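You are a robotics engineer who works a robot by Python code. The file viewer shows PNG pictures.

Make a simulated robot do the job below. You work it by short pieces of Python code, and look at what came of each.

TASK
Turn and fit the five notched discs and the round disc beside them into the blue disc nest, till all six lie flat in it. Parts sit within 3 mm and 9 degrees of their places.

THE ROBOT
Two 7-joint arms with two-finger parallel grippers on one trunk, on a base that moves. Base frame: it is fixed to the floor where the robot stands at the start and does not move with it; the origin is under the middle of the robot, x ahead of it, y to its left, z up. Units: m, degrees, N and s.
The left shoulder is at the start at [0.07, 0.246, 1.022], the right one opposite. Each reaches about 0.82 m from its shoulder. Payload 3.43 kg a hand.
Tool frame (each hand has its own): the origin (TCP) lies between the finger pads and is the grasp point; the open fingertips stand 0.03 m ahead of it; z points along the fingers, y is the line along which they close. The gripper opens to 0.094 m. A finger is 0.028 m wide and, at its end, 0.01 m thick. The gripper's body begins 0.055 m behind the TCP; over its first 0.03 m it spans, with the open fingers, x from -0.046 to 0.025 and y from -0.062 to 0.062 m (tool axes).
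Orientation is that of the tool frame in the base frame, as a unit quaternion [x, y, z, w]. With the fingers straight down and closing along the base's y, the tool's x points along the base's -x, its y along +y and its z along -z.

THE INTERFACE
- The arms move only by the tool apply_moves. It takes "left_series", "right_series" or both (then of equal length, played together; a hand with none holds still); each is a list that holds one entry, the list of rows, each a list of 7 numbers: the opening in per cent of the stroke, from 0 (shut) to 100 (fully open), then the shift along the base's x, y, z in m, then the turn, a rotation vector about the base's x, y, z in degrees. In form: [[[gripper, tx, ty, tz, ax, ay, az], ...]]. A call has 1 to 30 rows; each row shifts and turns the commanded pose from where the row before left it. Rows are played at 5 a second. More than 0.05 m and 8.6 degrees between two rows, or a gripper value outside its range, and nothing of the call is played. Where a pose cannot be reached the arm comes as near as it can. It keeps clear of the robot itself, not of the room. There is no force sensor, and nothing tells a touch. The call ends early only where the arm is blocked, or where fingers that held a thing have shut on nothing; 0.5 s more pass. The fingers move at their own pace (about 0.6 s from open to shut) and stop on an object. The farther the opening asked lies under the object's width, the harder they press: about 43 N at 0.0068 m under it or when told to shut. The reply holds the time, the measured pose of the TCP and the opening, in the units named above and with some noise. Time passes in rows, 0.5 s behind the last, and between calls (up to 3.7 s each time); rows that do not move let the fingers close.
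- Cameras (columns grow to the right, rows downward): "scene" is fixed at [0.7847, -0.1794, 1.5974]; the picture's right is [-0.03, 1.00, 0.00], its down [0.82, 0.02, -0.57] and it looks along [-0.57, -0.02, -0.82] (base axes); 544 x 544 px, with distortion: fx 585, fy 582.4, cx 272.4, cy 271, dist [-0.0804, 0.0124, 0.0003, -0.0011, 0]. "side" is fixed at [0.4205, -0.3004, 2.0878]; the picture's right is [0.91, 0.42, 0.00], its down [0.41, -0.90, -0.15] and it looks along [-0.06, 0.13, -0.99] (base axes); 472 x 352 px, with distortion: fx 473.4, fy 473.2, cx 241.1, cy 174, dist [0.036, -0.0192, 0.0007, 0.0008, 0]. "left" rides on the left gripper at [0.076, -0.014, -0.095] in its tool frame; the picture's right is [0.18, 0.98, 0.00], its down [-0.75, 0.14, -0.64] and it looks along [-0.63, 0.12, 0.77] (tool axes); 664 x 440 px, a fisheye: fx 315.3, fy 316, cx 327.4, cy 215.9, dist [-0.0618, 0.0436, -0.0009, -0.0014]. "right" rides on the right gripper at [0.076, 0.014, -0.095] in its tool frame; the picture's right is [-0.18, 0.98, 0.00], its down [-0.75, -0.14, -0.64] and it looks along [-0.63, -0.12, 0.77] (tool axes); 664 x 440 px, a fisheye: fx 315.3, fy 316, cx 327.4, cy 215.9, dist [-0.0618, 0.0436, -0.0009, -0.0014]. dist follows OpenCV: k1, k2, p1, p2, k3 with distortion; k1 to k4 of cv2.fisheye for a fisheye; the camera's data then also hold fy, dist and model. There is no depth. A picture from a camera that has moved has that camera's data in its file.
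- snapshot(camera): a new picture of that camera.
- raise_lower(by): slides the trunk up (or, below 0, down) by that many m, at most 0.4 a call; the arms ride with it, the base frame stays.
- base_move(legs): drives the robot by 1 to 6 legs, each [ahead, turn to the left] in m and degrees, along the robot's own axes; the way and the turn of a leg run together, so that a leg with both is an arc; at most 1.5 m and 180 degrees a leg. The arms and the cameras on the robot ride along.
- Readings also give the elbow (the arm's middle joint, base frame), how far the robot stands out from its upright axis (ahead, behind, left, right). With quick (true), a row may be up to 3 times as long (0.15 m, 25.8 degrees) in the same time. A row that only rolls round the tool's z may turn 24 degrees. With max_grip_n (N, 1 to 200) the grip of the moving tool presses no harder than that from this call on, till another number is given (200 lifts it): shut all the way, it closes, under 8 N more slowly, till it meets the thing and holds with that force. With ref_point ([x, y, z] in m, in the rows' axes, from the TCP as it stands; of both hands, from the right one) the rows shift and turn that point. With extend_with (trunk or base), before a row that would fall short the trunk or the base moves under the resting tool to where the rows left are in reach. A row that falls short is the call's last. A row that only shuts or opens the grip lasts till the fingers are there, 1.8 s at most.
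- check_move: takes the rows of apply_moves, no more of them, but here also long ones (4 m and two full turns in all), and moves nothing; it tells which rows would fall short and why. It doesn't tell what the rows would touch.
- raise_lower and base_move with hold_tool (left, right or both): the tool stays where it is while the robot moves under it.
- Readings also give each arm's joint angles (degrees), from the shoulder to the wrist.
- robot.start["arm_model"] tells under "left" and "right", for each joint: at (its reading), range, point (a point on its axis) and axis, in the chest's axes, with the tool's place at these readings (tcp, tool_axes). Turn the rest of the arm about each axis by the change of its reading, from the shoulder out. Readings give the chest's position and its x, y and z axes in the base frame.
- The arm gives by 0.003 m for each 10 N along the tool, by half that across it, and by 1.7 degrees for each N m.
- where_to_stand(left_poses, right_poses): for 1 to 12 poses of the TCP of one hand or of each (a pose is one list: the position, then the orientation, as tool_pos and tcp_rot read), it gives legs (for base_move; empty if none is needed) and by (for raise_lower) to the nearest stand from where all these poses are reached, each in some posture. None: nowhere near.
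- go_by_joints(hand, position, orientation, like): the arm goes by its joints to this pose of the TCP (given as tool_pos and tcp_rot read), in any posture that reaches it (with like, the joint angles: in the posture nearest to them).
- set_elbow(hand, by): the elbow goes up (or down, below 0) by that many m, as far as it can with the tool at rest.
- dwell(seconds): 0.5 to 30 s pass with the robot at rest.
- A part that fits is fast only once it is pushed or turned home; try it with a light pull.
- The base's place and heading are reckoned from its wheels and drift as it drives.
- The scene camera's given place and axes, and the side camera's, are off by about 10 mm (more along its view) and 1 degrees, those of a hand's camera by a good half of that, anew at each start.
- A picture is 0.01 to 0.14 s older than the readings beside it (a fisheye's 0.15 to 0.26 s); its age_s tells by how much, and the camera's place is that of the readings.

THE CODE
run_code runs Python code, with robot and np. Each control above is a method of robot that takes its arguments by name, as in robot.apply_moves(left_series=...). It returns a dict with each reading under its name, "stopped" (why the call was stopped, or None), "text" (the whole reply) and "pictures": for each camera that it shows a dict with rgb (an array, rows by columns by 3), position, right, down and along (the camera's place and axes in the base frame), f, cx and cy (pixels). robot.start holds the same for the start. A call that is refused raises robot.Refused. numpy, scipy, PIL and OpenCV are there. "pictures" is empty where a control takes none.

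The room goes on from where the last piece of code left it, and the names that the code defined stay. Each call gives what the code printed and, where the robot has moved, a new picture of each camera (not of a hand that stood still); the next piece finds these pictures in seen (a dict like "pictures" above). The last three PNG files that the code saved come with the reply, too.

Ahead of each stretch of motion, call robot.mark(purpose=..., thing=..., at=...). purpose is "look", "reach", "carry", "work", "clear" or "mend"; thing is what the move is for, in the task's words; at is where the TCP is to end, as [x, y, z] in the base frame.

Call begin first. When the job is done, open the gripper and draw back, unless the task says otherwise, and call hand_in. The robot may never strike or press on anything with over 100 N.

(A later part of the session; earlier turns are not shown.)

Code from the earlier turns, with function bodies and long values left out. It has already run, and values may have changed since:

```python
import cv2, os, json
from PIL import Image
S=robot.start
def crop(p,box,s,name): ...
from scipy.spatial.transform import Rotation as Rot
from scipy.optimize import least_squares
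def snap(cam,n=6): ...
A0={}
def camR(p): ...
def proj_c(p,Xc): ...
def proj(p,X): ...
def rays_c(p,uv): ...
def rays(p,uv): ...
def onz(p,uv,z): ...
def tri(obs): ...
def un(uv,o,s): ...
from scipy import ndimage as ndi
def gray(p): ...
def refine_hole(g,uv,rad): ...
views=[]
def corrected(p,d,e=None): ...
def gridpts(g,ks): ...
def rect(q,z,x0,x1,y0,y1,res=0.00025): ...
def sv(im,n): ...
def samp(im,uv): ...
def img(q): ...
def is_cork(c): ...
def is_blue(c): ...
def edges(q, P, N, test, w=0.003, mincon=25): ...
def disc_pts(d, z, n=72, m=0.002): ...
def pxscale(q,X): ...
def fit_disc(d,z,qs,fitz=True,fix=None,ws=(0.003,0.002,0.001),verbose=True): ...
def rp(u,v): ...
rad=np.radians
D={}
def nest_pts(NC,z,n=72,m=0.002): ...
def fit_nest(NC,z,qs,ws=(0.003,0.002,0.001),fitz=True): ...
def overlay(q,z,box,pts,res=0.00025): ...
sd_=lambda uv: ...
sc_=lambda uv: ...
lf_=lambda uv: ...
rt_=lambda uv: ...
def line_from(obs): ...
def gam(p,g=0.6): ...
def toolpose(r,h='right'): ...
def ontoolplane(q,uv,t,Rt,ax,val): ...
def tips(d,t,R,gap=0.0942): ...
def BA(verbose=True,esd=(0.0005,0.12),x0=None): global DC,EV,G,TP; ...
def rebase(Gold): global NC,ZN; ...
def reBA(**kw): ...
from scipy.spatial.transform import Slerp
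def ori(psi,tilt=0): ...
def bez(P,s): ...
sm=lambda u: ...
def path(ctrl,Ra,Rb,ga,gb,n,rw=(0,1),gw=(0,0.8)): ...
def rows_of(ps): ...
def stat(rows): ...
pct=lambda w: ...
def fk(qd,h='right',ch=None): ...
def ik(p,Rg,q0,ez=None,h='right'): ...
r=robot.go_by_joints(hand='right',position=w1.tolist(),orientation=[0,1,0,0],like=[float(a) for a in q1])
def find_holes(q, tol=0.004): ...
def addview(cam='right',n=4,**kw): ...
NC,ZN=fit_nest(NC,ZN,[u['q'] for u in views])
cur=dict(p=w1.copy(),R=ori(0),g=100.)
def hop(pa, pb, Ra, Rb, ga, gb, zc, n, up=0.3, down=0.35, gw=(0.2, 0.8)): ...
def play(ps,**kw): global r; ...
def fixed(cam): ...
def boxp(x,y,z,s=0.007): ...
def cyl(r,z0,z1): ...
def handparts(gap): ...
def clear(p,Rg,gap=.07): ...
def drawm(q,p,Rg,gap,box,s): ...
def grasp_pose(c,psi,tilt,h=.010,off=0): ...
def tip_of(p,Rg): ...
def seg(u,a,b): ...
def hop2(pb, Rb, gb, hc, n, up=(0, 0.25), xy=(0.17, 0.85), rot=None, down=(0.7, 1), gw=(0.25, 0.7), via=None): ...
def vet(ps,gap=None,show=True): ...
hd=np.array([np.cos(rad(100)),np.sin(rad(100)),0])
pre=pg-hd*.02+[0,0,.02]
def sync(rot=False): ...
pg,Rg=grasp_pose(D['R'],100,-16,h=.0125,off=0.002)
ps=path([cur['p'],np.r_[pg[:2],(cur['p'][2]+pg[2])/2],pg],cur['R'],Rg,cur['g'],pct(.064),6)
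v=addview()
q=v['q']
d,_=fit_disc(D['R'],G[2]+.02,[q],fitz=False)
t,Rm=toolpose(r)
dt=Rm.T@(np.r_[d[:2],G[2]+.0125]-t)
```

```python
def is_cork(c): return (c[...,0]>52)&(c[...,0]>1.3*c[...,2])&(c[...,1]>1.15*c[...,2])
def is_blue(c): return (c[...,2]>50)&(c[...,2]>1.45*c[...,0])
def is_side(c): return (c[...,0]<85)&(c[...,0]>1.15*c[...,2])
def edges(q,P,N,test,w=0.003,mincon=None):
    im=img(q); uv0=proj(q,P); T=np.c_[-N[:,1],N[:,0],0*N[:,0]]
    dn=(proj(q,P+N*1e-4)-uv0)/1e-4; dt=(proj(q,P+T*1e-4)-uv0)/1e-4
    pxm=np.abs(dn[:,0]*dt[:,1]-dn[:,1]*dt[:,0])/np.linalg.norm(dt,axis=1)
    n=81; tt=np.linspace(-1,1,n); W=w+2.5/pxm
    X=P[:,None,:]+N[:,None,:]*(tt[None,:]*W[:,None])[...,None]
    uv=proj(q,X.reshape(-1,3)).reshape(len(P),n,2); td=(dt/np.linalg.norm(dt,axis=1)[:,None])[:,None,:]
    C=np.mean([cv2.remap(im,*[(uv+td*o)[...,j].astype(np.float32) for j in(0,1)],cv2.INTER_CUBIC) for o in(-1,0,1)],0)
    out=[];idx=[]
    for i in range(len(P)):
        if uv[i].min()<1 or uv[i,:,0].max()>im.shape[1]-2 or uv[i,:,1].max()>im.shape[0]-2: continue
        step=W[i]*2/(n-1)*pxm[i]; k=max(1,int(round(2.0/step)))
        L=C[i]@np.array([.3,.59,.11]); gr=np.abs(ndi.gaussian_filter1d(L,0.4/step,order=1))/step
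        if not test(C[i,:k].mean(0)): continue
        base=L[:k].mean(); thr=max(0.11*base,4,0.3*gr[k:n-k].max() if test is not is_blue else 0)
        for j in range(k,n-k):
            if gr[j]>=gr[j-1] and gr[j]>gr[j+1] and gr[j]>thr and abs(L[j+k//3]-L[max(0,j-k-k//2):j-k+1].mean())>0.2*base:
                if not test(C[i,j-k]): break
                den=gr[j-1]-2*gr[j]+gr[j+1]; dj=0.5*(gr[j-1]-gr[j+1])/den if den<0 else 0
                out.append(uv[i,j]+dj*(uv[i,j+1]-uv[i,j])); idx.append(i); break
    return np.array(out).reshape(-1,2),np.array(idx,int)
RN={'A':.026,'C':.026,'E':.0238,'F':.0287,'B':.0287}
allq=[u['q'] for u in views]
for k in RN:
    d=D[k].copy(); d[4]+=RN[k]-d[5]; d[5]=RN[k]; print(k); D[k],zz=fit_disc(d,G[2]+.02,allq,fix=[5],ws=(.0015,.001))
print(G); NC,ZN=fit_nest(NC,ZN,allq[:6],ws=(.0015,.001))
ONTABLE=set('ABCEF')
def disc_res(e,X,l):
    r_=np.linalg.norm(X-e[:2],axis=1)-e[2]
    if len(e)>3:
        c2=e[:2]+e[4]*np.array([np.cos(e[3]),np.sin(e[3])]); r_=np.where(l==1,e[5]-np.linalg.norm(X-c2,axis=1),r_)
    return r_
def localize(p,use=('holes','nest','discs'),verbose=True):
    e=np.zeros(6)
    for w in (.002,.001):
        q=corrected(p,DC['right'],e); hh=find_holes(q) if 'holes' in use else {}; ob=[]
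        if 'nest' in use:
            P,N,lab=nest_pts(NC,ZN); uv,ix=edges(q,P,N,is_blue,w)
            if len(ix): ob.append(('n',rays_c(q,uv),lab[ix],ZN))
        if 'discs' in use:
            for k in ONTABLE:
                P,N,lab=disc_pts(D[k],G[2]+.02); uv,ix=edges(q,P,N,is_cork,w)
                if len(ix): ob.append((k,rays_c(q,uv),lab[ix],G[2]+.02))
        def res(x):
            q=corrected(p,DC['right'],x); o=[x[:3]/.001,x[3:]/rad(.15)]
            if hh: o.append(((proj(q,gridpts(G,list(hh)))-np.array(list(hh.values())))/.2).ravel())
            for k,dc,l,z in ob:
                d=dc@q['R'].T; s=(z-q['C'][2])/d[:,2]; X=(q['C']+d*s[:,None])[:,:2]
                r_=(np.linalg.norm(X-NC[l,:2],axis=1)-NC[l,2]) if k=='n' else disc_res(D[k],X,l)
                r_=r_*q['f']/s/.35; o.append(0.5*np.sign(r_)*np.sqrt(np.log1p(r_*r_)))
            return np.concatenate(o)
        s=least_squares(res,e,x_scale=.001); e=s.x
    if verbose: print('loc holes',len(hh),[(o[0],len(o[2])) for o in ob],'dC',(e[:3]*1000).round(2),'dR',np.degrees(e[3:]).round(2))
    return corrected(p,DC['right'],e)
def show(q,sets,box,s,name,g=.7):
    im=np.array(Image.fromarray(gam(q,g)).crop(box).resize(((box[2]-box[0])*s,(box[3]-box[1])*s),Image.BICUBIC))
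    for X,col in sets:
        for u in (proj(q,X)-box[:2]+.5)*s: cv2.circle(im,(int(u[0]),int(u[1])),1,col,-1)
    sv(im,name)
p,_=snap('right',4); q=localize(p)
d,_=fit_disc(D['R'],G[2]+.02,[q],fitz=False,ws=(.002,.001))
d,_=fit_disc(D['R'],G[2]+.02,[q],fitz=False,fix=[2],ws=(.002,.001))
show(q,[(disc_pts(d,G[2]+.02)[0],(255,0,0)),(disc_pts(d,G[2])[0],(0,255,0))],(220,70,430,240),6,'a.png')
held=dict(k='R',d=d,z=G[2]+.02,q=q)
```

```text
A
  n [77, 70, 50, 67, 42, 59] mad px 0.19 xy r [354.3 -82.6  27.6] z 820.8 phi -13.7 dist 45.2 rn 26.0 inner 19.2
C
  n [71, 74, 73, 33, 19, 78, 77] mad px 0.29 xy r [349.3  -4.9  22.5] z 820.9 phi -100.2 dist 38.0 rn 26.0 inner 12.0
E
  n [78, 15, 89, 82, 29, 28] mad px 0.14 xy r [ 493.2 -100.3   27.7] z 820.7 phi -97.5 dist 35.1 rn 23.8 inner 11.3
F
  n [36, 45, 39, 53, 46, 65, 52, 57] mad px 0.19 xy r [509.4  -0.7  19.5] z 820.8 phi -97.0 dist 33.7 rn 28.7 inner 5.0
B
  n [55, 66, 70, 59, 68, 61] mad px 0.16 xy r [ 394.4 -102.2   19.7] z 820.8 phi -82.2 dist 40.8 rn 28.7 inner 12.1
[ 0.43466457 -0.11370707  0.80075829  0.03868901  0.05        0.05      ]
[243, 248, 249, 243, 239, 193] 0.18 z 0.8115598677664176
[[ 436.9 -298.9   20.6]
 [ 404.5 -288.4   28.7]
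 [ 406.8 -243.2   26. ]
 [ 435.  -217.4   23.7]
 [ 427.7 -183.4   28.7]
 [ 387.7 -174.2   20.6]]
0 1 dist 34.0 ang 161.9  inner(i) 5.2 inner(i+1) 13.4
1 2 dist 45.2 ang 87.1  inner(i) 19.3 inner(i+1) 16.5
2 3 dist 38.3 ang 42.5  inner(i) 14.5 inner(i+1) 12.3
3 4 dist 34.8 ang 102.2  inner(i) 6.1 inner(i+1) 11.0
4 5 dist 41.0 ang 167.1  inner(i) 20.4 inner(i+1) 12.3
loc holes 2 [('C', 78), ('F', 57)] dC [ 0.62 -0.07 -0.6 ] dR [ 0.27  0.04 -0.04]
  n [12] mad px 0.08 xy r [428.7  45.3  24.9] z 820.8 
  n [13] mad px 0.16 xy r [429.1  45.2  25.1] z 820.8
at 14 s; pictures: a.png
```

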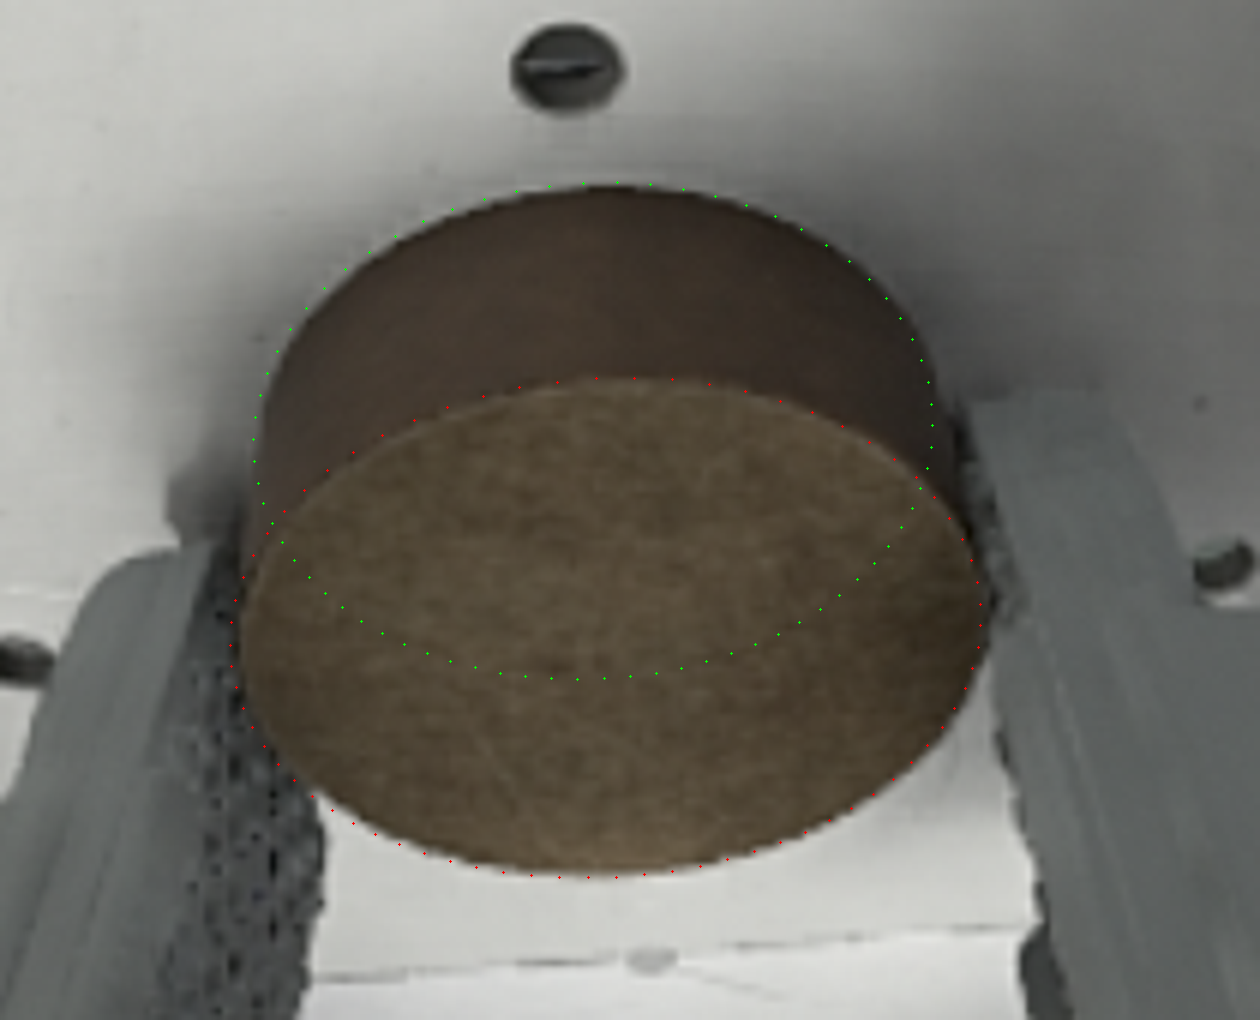

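```python
t0_,Rt0=toolpose(S)
MR0=Rt0.T@camR(A0['right']); MP0=Rt0.T@(A0['right']['position']-t0_)
def tool_of(q):
    d=DC['right']; MR=MR0@Rot.from_rotvec(d[3:]).as_matrix(); MP=MP0+MR0@d[:3]
    Rm=q['R']@MR.T; return q['C']-Rm@MP,Rot.from_matrix(Rm)
def hold(k,d,q,z=None):
    t,Rg=tool_of(q); z=G[2]+.02 if z is None else z
    Rd=Rot.from_euler('z',d[3] if len(d)>3 else 0)
    return dict(k=k,d=np.array(d),X=Rg.inv().apply(np.r_[d[:2],z]-t),Rd=Rg.inv()*Rd,q=q)
def place_pose(h,xy,zbot,phi):
    Rg=Rot.from_euler('z',phi)*h['Rd'].inv(); return np.r_[xy,zbot+.02]-Rg.apply(h['X']),Rg
held=hold('R',d,q); print(held['X']*1000, tool_of(q)[0])
sync()
Rp=Rot.from_euler('z',-55,degrees=True)*cur['R']
pp=np.r_[NC[2,:2],ZN+.005+.02]-Rp.apply(held['X'])
ps=hop2(pp,Rp,0,.052,22,up=(0,.3),xy=(.04,.88),rot=(.25,.88),down=(.68,1))
vet(ps,gap=.05)
```

```text
[ 2.20906936 -0.65826243 21.00656989] [0.42920848 0.04139958 0.84155527]
[428.  49.  15.] box 14 | [428.  49.  17.] box 14 | [428.  46.  23.] box 14 | [428.  38.  31.] box 19 | [427.  27.  39.] box 26 | [426.  12.  46.] box 37 | [425.  -5.  51.] box 52 | [423. -25.  52.] box 70 | [422. -47.  52.] box 90 | [420. -70.  52.] body 100 | [419. -93.  52.] body 109 | [ 417. -116.   52.] fing 120 | [ 416. -139.   52.] fing 129 | [ 414. -161.   52.] fing 140 | [ 413. -181.   52.] fing 152 | [ 412. -199.   52.] fing 165 | [ 411. -215.   51.] fing 177 | [ 410. -227.   48.] fing 187 | [ 409. -236.   43.] fing 194 | [ 409. -240.   39.] fing 198 | [ 409. -240.   35.] fing 198 | [ 409. -240.   32.] fing 197 | [ 409. -240.   31.] fing 197 | 
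22 rows, max step 0.0234 4.95
every row is in reach
at 14 s; pictures: scene, side
```

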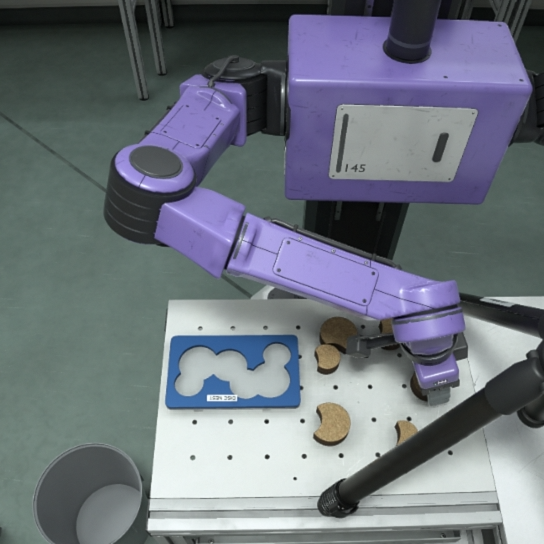

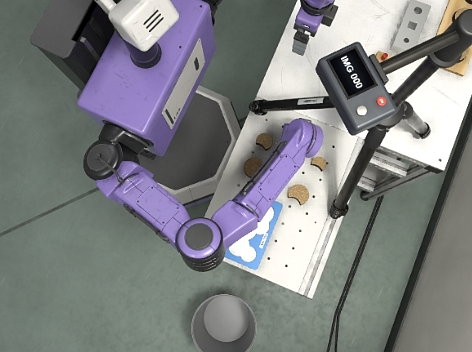

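```python
robot.mark(purpose='carry',thing='round disc',at=pp.tolist())
play(ps)
def held_world(h,q):
    t,Rg=tool_of(q); return t+Rg.apply(h['X']),Rg*h['Rd']
def held_pts(h,q,dz=0,n=72):
    X,Rd=held_world(h,q); e=h['d'].copy(); e[:2]=0
    if len(e)>3: e[3]=0
    P,N,lab=disc_pts(e,dz,n); return X+Rd.apply(P),Rd.apply(N),lab
def refit_held(h,q,free=(0,1,5),verbose=True):
    # small correction of the held disc's pose (disc frame: x,y,z,rx,ry,rz) from its top and bottom edges
    h=dict(h); e=h['d'].copy(); e[:2]=0; tot=np.zeros(6)
    if len(e)>3: e[3]=0
    free=[i for i in free if i!=5 or len(e)>3]
    for w in(.0015,.0008):
        ob=[]; X,Rd=held_world(h,q)
        P,N,lab=held_pts(h,q,0,120); uv,ix=edges(q,P,N,is_cork,w)
        if len(ix): ob.append((rays(q,uv)[1],lab[ix],0))
        P,N,lab=held_pts(h,q,-.02,120); vv=q['C']-P; k=(vv*N).sum(1)/np.linalg.norm(vv,axis=1)>.15
        if k.any():
            uv,ix=edges(q,P[k],N[k],is_side,w)
            if len(ix): ob.append((rays(q,uv)[1],lab[k][ix],-.02))
        def res(y):
            x=np.zeros(6); x[free]=y; Xn=X+Rd.apply(x[:3]); Rn=(Rd*Rot.from_rotvec(x[3:])).inv(); C=Rn.apply(q['C']-Xn); o=[x[:3]/.003,x[3:]/.06]
            for dd,l,z in ob:
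                dd=Rn.apply(dd); s=(z-C[2])/dd[:,2]; r_=disc_res(e,(C+dd*s[:,None])[:,:2],l)*q['f']/s/.4; o.append(.5*np.sign(r_)*np.sqrt(np.log1p(r_*r_)))
            return np.concatenate(o)
        s=least_squares(res,np.zeros(len(free)),x_scale=.001); x=np.zeros(6); x[free]=s.x; tot+=x
        h['X']=h['X']+h['Rd'].apply(x[:3]); h['Rd']=h['Rd']*Rot.from_rotvec(x[3:])
    if verbose: print(' refit',[len(o[1]) for o in ob],(tot[:3]*1000).round(2),np.degrees(tot[3:]).round(2),'cost',round(s.cost,1))
    return h
PLACE={'R':(2,None),'A':(1,2),'C':(3,2),'E':(4,3),'F':(0,1),'B':(5,4)}
def goal(k):
    i,j=PLACE[k]
    return NC[i,:2].copy(),(None if j is None else float(np.arctan2(*(NC[j,:2]-NC[i,:2])[::-1])))
def report(h,q):
    X,Rd=held_world(h,q); xy,phi=goal(h['k']); n=Rd.apply([0,0,1]); ex=Rd.apply([1,0,0])
    print('  off mm',((X[:2]-xy)*1000).round(2),'bottom off',((X[:2]-.02*n[:2]-xy)*1000).round(2),'bottom over nest top %.2f'%((X[2]-.02-ZN)*1000),'tilt',np.degrees(n[:2]).round(2),'' if phi is None else 'dphi %.2f'%((np.degrees(np.arctan2(ex[1],ex[0])-phi)+180)%360-180))
def inspect(h,box=(170,20,490,280),s=4):
    global q
    p,_=snap('right',4)
    report(h,localize(p,use=('nest',))); q=localize(p); report(h,q)
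    h1=refit_held(h,q); report(h1,q); h2=refit_held(h,q,free=range(6)); report(h2,q)
    show(q,[(held_pts(h,q)[0],(255,0,0)),(held_pts(h,q,-.02)[0],(0,255,0)),(nest_pts(NC,ZN)[0],(255,255,0))],box,s,'a.png')
    return h1,h2
h1,h2=inspect(held)
```

```text
22 rows, max step 0.0234 4.95
stopped None t 18.9 pos [ 0.4032 -0.247   0.8604] err mm [-0.6 -1.6  3. ] rot err [-0.26  0.21  0.1 ] gap 0.0499
joints [129.5, 80.1, 53.4, 134.2, -61.1, -85.1, 31.9] elbow [0.141, -0.5287, 1.0538] chest [0.0002, -0.0007, 1.021] ["right joints allow a turn about the tool's z of"]
loc holes 0 [('n', 152)] dC [0.95 0.47 1.42] dR [ 0.22  0.09 -0.04]
  off mm [ 0.69 -0.02] bottom off [ 0.66 -0.05] bottom over nest top 7.51 tilt [0.09 0.09] 
loc holes 8 [('n', 152), ('E', 29), ('B', 71), ('C', 78), ('A', 80)] dC [0.74 0.78 1.46] dR [ 0.07  0.05 -0.09]
  off mm [0.61 0.02] bottom off [ 0.59 -0.06] bottom over nest top 7.47 tilt [0.05 0.23] 
 refit [100, 35] [-0.47  0.2   0.  ] [0. 0. 0.] cost 11.5
  off mm [0.5  0.52] bottom off [0.48 0.44] bottom over nest top 7.47 tilt [0.05 0.23] 
 refit [99, 35] [-0.47  0.2   0.  ] [0.05 0.03 0.  ] cost 11.2
  off mm [0.5  0.52] bottom off [0.49 0.46] bottom over nest top 7.47 tilt [0.03 0.18]
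at 19 s; pictures: scene, right, side, a.png
```

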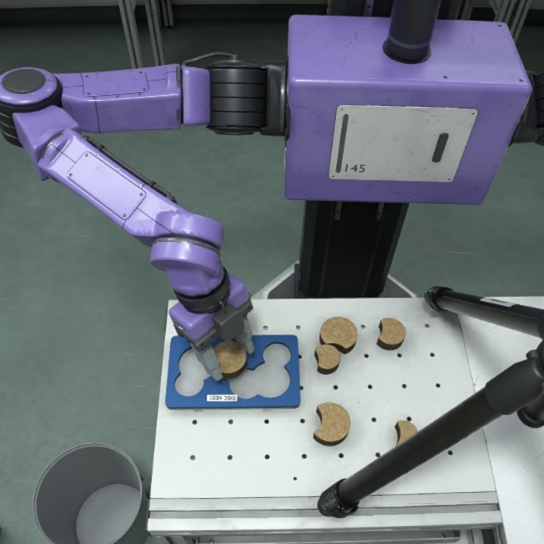

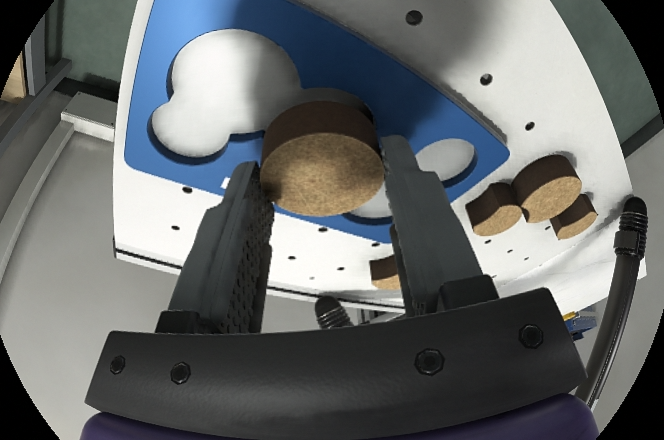

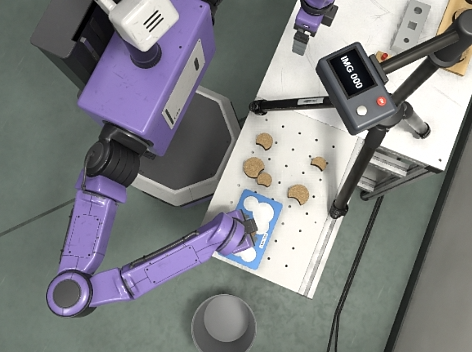

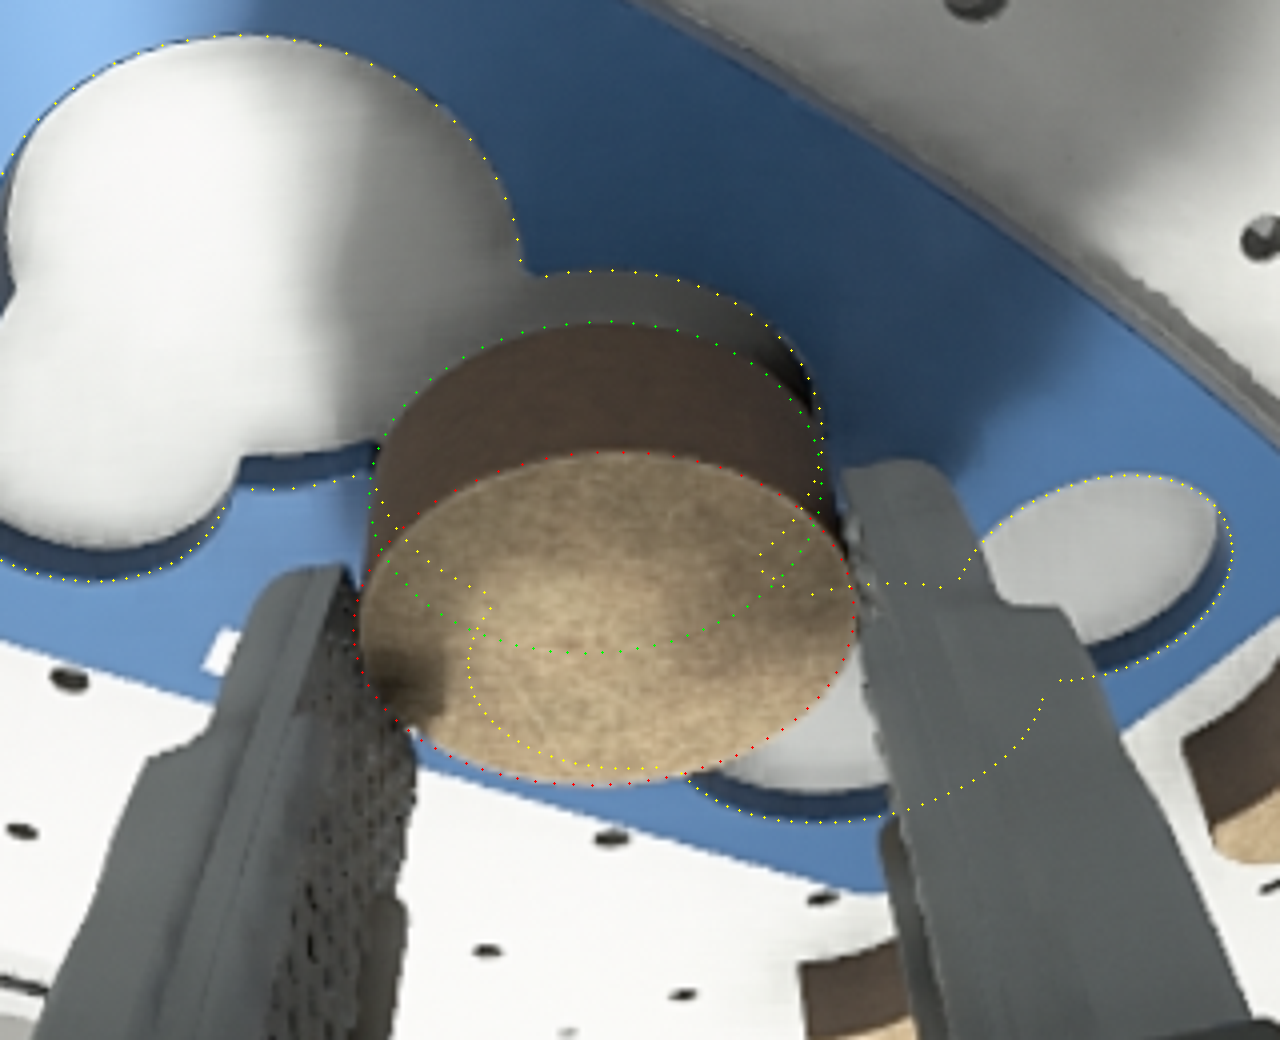

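```python
print(q['position'],q['pstd'],q['C'], seen['right']['position'], r['pictures']['right']['position'] if 'right' in r['pictures'] else None)
held=h1
h1,h2=inspect(held); print(q['position'],q['pstd'],q['C'])
# pocket depth from the wall's foot
def is_floor(c): return c.min(-1)>140
P,N,lab=nest_pts(NC,ZN-.007); vv=q['C']-P; k=(vv*N).sum(1)/np.linalg.norm(vv,axis=1)>.4
uv,ix=edges(q,P[k],-N[k],is_floor,.001); l=lab[k][ix]
s=least_squares(lambda z:(np.linalg.norm(onz(q,uv,z[0])[:,:2]-NC[l,:2],axis=1)-NC[l,2])*1000,[ZN-.007],loss='cauchy',f_scale=.2,x_scale=.001); print('depth',ZN-s.x[0],len(ix),'floor over board',s.x[0]-G[2])
```

```text
[ 0.3239 -0.3067  0.9289] [0. 0. 0.] [ 0.33008869 -0.29889906  0.92147676] [ 0.3239 -0.3067  0.9289] None
loc holes 0 [('n', 148)] dC [0.94 0.45 1.42] dR [ 0.22  0.09 -0.03]
  off mm [0.57 0.48] bottom off [0.54 0.45] bottom over nest top 7.51 tilt [0.09 0.08] 
loc holes 8 [('n', 147), ('E', 29), ('B', 71), ('C', 78), ('A', 80)] dC [0.73 0.78 1.45] dR [ 0.07  0.04 -0.09]
  off mm [0.49 0.52] bottom off [0.48 0.44] bottom over nest top 7.47 tilt [0.04 0.23] 
 refit [97, 35] [-0. -0.  0.] [0. 0. 0.] cost 10.5
  off mm [0.49 0.52] bottom off [0.47 0.44] bottom over nest top 7.47 tilt [0.04 0.23] 
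 refit [98, 35] [-0.    0.   -0.01] [0.06 0.03 0.  ] cost 10.5
  off mm [0.49 0.52] bottom off [0.49 0.46] bottom over nest top 7.46 tilt [0.02 0.17] 
[ 0.3239 -0.3067  0.9289] [0. 0. 0.] [ 0.33007761 -0.29890286  0.92147044]
depth 0.006513586370341162 25 floor over board 0.004287989605605391
at 19 s; pictures: a.png
```

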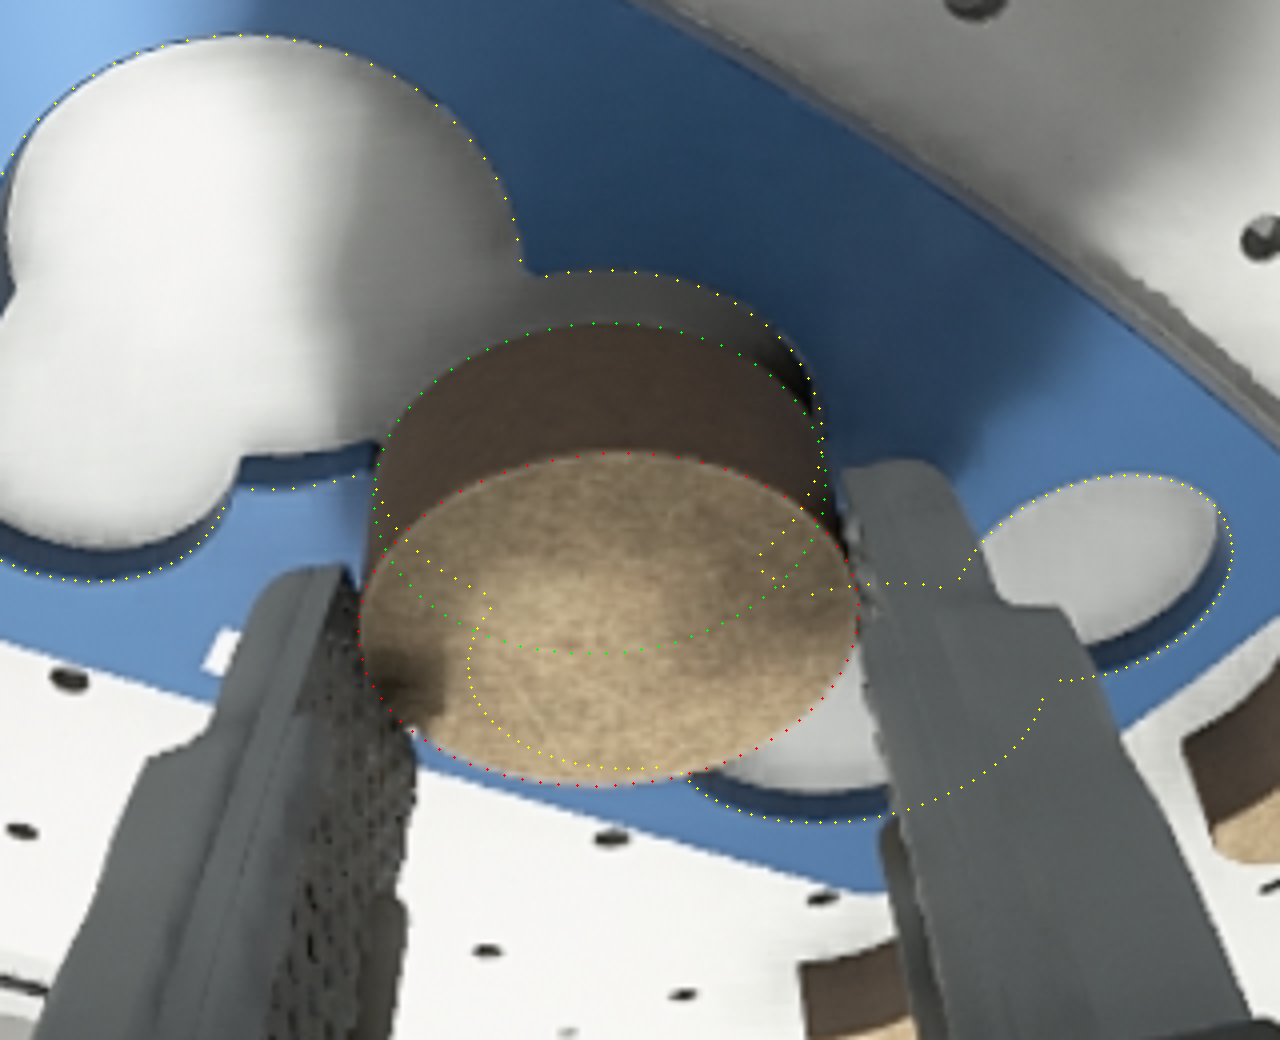

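```python
ZF=ZN-.0066
def enc(q): return tool_of(corrected(q,DC['right']))
print('settled enc',enc(q)[0],'vis',tool_of(q)[0],'aim',cur['p'])
def move_held(h,q,zbot,n,dxy=(0,0),rot=True,xyw=(0,.7),dphi=0,**kw):
    t,Rg=tool_of(q); X,Rd=held_world(h,q); xy,phi=goal(h['k']); ex=Rd.apply([1,0,0])
    if phi is None: phi=np.arctan2(ex[1],ex[0])
    Rn=(Rot.from_euler('z',phi+rad(dphi))*h['Rd'].inv()) if rot else Rg
    Xn=np.r_[xy+np.array(dxy),zbot+.02]; sl=Slerp([0,1],Rot.concatenate([Rg,Rn])); ps=[]
    for i in range(n+1):
        u=i/n; w=float(sm(seg(u,*xyw))); R_=sl(w); P=np.r_[X[:2]+(Xn-X)[:2]*w,X[2]+(Xn-X)[2]*sm(u)]
        ps.append((P-R_.apply(h['X']),R_,0))
    robot.mark(purpose='carry',thing='round disc' if h['k']=='R' else 'notched disc',at=ps[-1][0].tolist())
    play(ps,**kw)
move_held(held,q,ZN+.0015,4)
h1,h2=inspect(held); print('settled enc',enc(q)[0],'vis',tool_of(q)[0],'aim',cur['p'])
```

```text
settled enc [ 0.40364649 -0.24608951  0.85837684] vis [ 0.40441497 -0.24534872  0.85983713] aim [ 0.40376656 -0.24535264  0.85736158]
4 rows, max step 0.0021 0.12
stopped None t 20.0 pos [ 0.4029 -0.2459  0.8533] err mm [-1.   0.  -0.6] rot err [-0.36  0.06  0.06] gap 0.0499
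joints [128.8, 80.3, 52.8, 134.4, -62.5, -84.1, 31.6] elbow [0.1382, -0.5304, 1.0539] chest [0.0001, -0.0006, 1.021] ["right joints allow a turn about the tool's z of"]
loc holes 0 [('n', 160)] dC [ 0.97 -0.56  0.13] dR [0.26 0.13 0.07]
  off mm [0.54 0.48] bottom off [0.49 0.45] bottom over nest top 0.59 tilt [0.12 0.08] 
loc holes 8 [('n', 160), ('E', 33), ('B', 71), ('C', 78), ('A', 81)] dC [ 0.97 -0.44  0.18] dR [0.15 0.13 0.06]
  off mm [0.55 0.42] bottom off [0.51 0.36] bottom over nest top 0.54 tilt [0.12 0.19] 
 refit [97, 35] [-0.02 -0.03  0.  ] [0. 0. 0.] cost 12.7
  off mm [0.52 0.43] bottom off [0.48 0.36] bottom over nest top 0.54 tilt [0.12 0.19] 
 refit [97, 35] [-0.02 -0.02 -0.01] [-0.01  0.11  0.  ] cost 12.6
  off mm [0.52 0.43] bottom off [0.46 0.39] bottom over nest top 0.53 tilt [0.18 0.1 ] 
settled enc [ 0.4037251  -0.2452546   0.85275171] vis [ 0.40450134 -0.24545545  0.85291169] aim [ 0.40390674 -0.24594861  0.85385685]
at 20 s; pictures: scene, right, side, a.png
```

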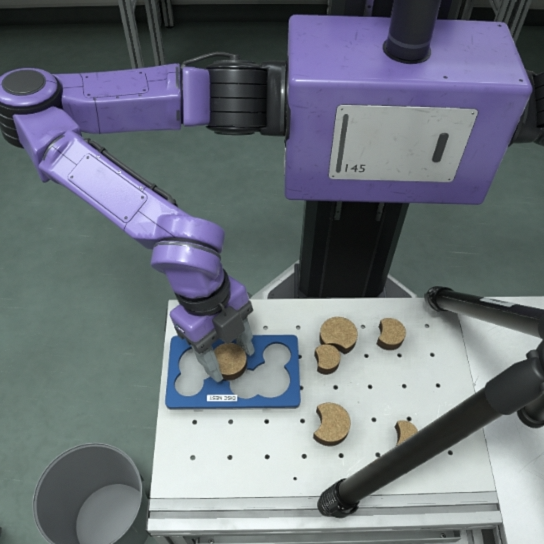

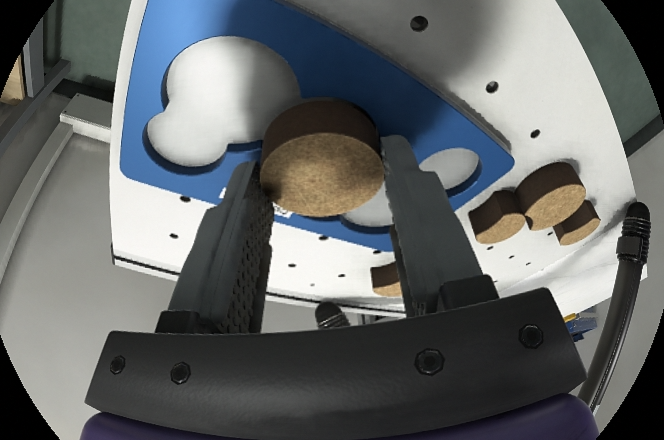

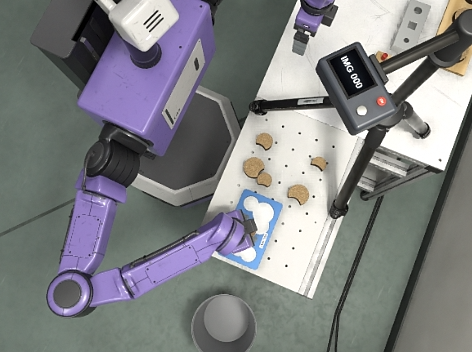

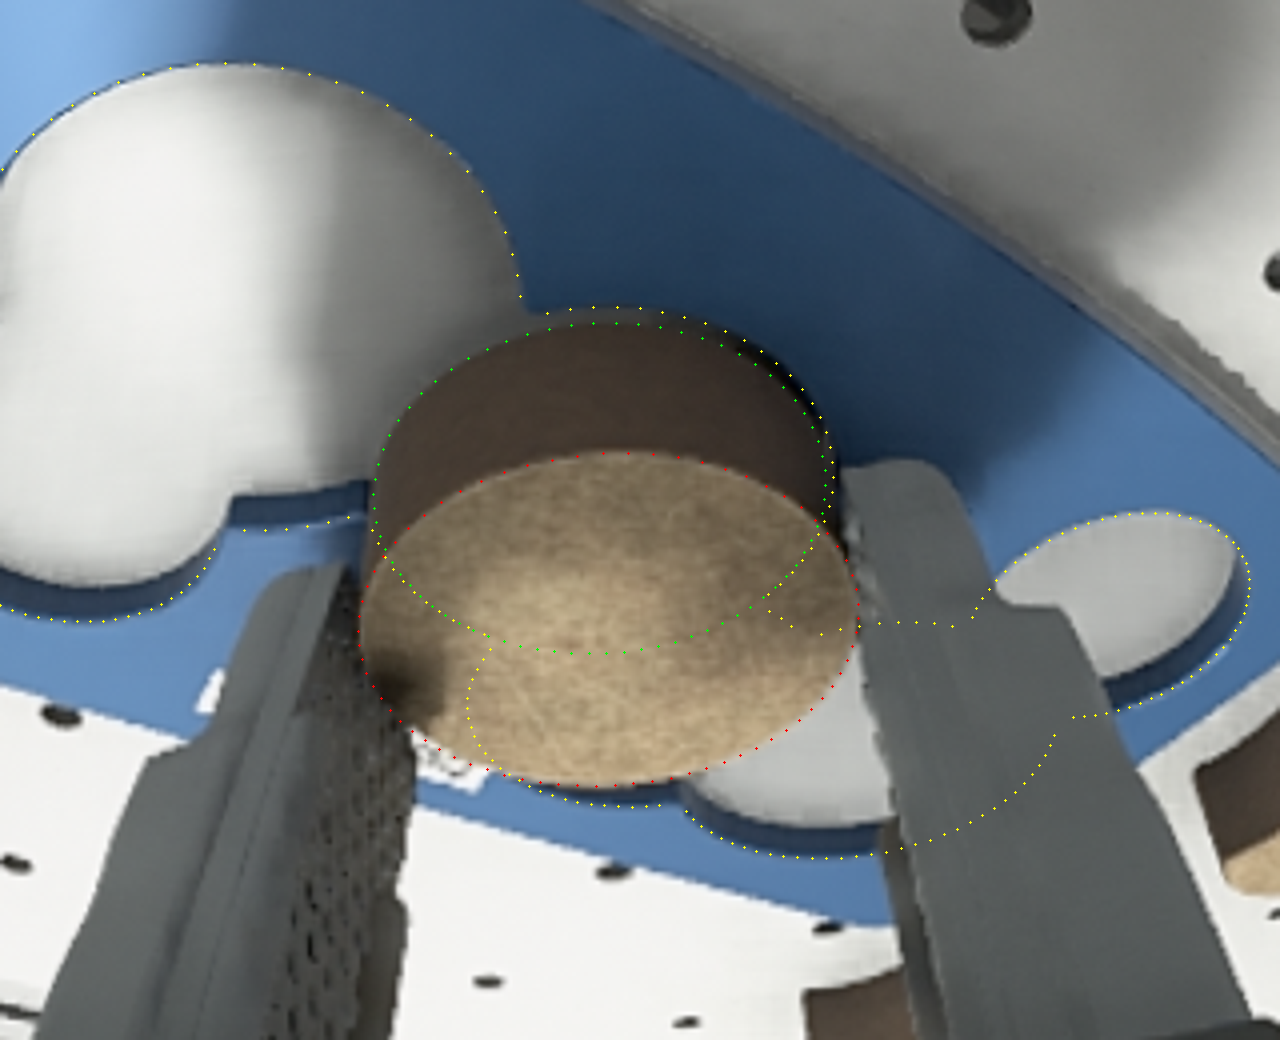

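```python
move_held(held,q,ZF+.0003,4,xyw=(0,.5))
h1,h2=inspect(held); print('settled enc',enc(q)[0],'vis',tool_of(q)[0],'aim',cur['p'])
```

```text
4 rows, max step 0.0024 0.11
stopped None t 21.0 pos [ 0.4049 -0.2476  0.8459] err mm [ 1.  -1.7 -0.2] rot err [ 0.28  0.08 -0.08] gap 0.0499
joints [128.1, 80.8, 52.3, 134.4, -63.7, -82.8, 30.8] elbow [0.1399, -0.5278, 1.0506] chest [0.0001, -0.0006, 1.021] ["right joints allow a turn about the tool's z of"]
loc holes 0 [('n', 154)] dC [ 1.01 -1.25 -0.85] dR [ 0.2  0.1 -0. ]
  off mm [-0.1  -0.06] bottom off [-0.14  0.08] bottom over nest top -6.36 tilt [ 0.12 -0.39] 
loc holes 7 [('n', 155), ('E', 26), ('B', 71), ('C', 78), ('A', 80)] dC [ 0.92 -1.12 -0.94] dR [ 0.14  0.06 -0.09]
  off mm [-0.05 -0.14] bottom off [-0.08 -0.03] bottom over nest top -6.47 tilt [ 0.08 -0.32] 
 refit [87, 14] [ 0.03 -0.02  0.  ] [0. 0. 0.] cost 9.1
  off mm [-0.05 -0.18] bottom off [-0.08 -0.06] bottom over nest top -6.47 tilt [ 0.08 -0.32] 
 refit [87, 15] [ 0.04  0.24 -0.31] [ 0.09 -0.29  0.  ] cost 7.7
  off mm [ 0.17 -0.03] bottom off [0.22 0.02] bottom over nest top -6.78 tilt [-0.16 -0.14] 
settled enc [ 0.40294061 -0.24511623  0.84676693] vis [ 0.40388283 -0.24620383  0.84587555] aim [ 0.40390636 -0.2459482   0.84605685]
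at 21 s; pictures: scene, right, side, a.png
```

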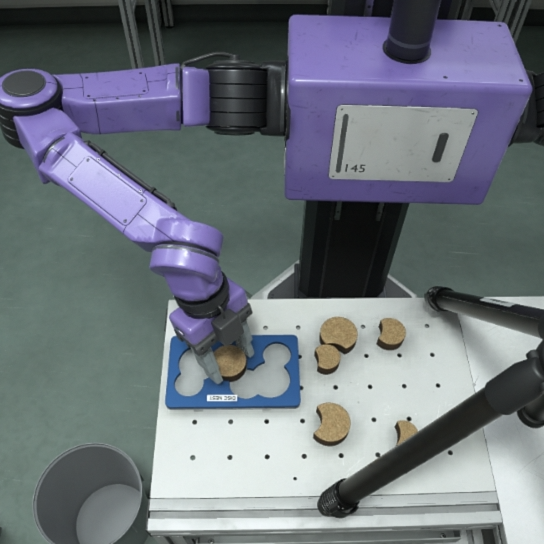

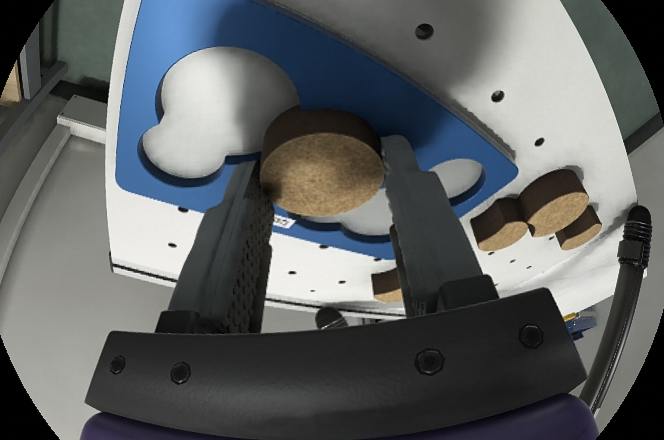

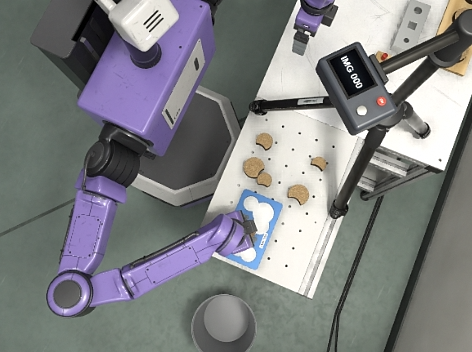

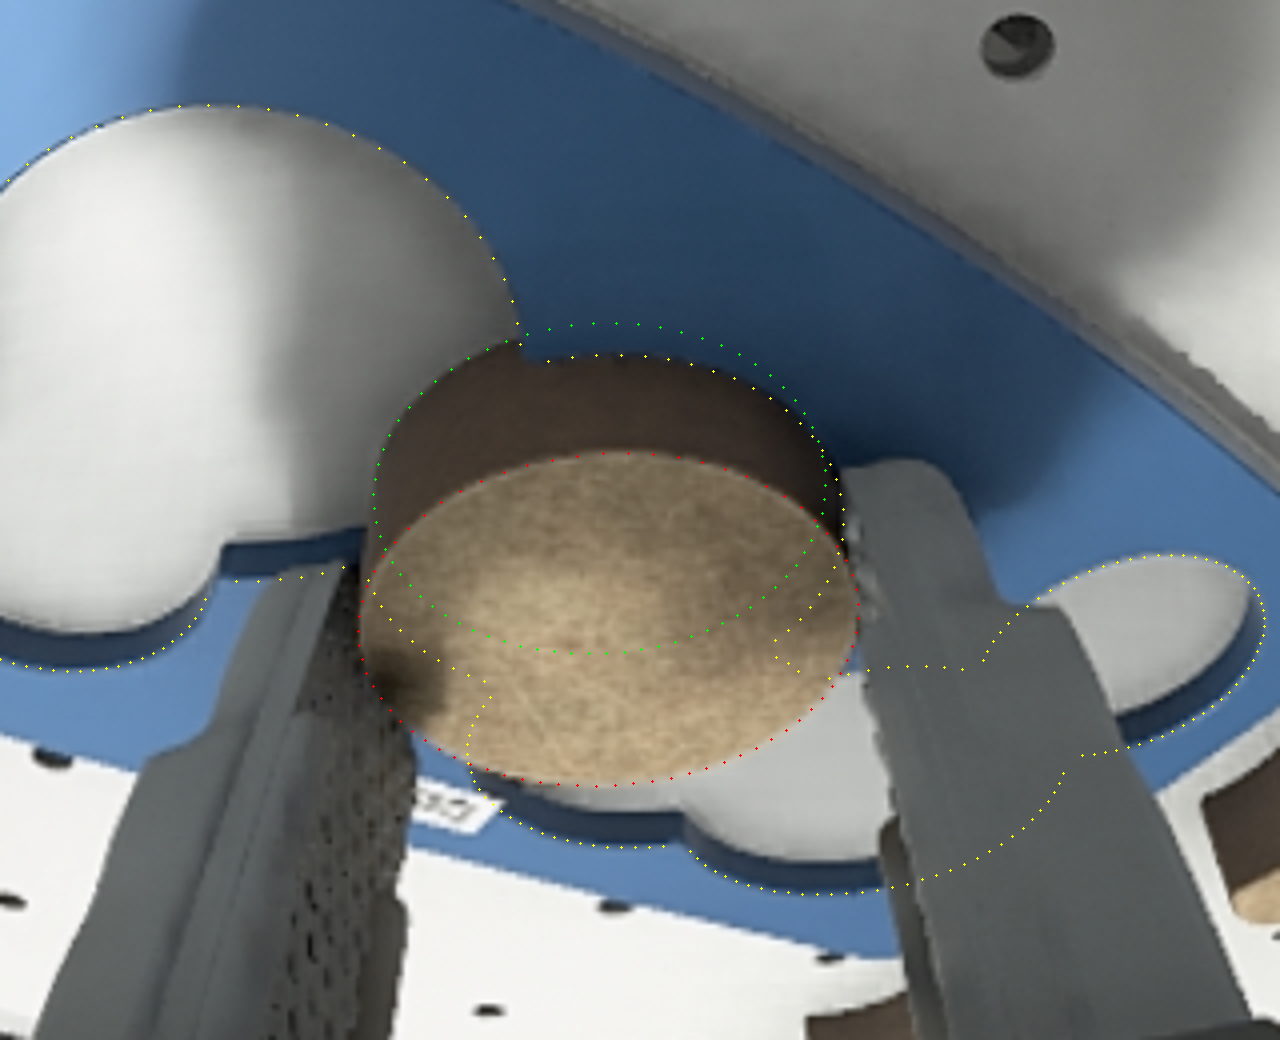

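```python
PL={}
def vsync(q):
    t,Rg=tool_of(q); cur['p']=t; cur['R']=Rg
def release(k,w):
    X,Rd=held_world(held,q); e=held['d'].copy(); e[:2]=X[:2]
    if len(e)>3: ex=Rd.apply([1,0,0]); e[3]=np.arctan2(ex[1],ex[0])
    PL[k]=e; vsync(q)
    robot.mark(purpose='clear',thing='round disc' if k=='R' else 'notched disc',at=cur['p'].tolist())
    play([(cur['p'],cur['R'],0),(cur['p'],cur['R'],pct(w))])
def finger_clear(p,Rg,gap,skip=()):
    # horizontal clearance of the finger ends to the discs
    h=gap/2; P=np.vstack([boxp((-.014,.014),(s*h,s*(h+.012))[::s],(.026,.027),.002) for s in(1,-1)])[:,:3]; X=(p+Rg.apply(P))[:,:2]; o={}
    for k,e in list(PL.items())+[(k,D[k]) for k in ONTABLE]:
        if k in skip: continue
        dd=np.linalg.norm(X-e[:2],axis=1)-e[2]
        if len(e)>3: dd=np.maximum(dd,e[5]-np.linalg.norm(X-e[:2]-e[4]*np.array([np.cos(e[3]),np.sin(e[3])]),axis=1))
        if dd.min()<.03: o[k]=round(dd.min()*1000,1)
    return o
def okpath(ps,gap=.07,need=10):
    m=min(min(clear(p,R_,gap).values()) for p,R_,g in ps); tx=robot.check_move(right_series=[rows_of(ps)])['text']; print('tripod',m,tx)
    rw=np.array(rows_of(ps)); return m>=need and tx.startswith('every row') and np.linalg.norm(rw[:,4:],axis=1).max()<8.6
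release('R',.064)
pg,Rg=grasp_pose(D['A'],np.degrees(D['A'][3]),0,h=.0105)
print(finger_clear(pg,Rg,.067))
ps=hop2(pg,Rg,pct(.067),.05,19,up=(0,.25),xy=(.18,.78),down=(.68,1))
if okpath(ps):
    robot.mark(purpose='reach',thing='notched disc',at=pg.tolist()); play(ps)
def look_grasp(k):
    global q
    p,_=snap('right',4); q=localize(p); vsync(q)
    h=refit_held(hold(k,D[k],q),q); print('disc top in tool',(h['X']*1000).round(2),'tip over board',(tip_of(cur['p'],cur['R'])[2]-G[2]).round(4))
    show(q,[(held_pts(h,q)[0],(255,0,0)),(held_pts(h,q,-.02)[0],(0,255,0))],(170,20,490,280),4,'a.png'); return h
h=look_grasp('A')
```

```text
1 rows, max step 0.0 0.0
stopped None t 21.6 pos [ 0.4044 -0.247   0.8467] err mm [ 0.5 -0.8  0.8] rot err [-0.17 -0.54 -0.25] gap 0.0635
joints [128.0, 81.1, 52.1, 134.8, -64.7, -82.4, 30.8] elbow [0.1331, -0.5294, 1.0476] chest [0.0001, -0.0007, 1.021] ["right joints allow a turn about the tool's z of"]
{'B': np.float64(18.4), 'C': np.float64(10.6), 'A': np.float64(5.9)}
tripod 80 every row is in reach
19 rows, max step 0.0222 6.62
stopped None t 25.8 pos [ 0.3541 -0.0831  0.8375] err mm [-0.2 -0.5 -0.9] rot err [-0.46  0.05  0.12] gap 0.0667
joints [129.2, 31.3, 55.7, 128.4, -48.3, -73.8, 115.8] elbow [0.2792, -0.3755, 1.1749] chest [0.0002, -0.0005, 1.0223] ["right joints allow a turn about the tool's z of"]
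loc holes 9 [('n', 77), ('B', 70), ('C', 78), ('A', 58)] dC [-0.75 -0.54  0.58] dR [-0.03 -0.07  0.04]
 refit [95, 31] [-0.03  0.06  0.  ] [0.   0.   0.08] cost 9.8
disc top in tool [-1.45  0.53 17.11] tip over board 0.01
at 26 s; pictures: scene, right, side, a.png
```

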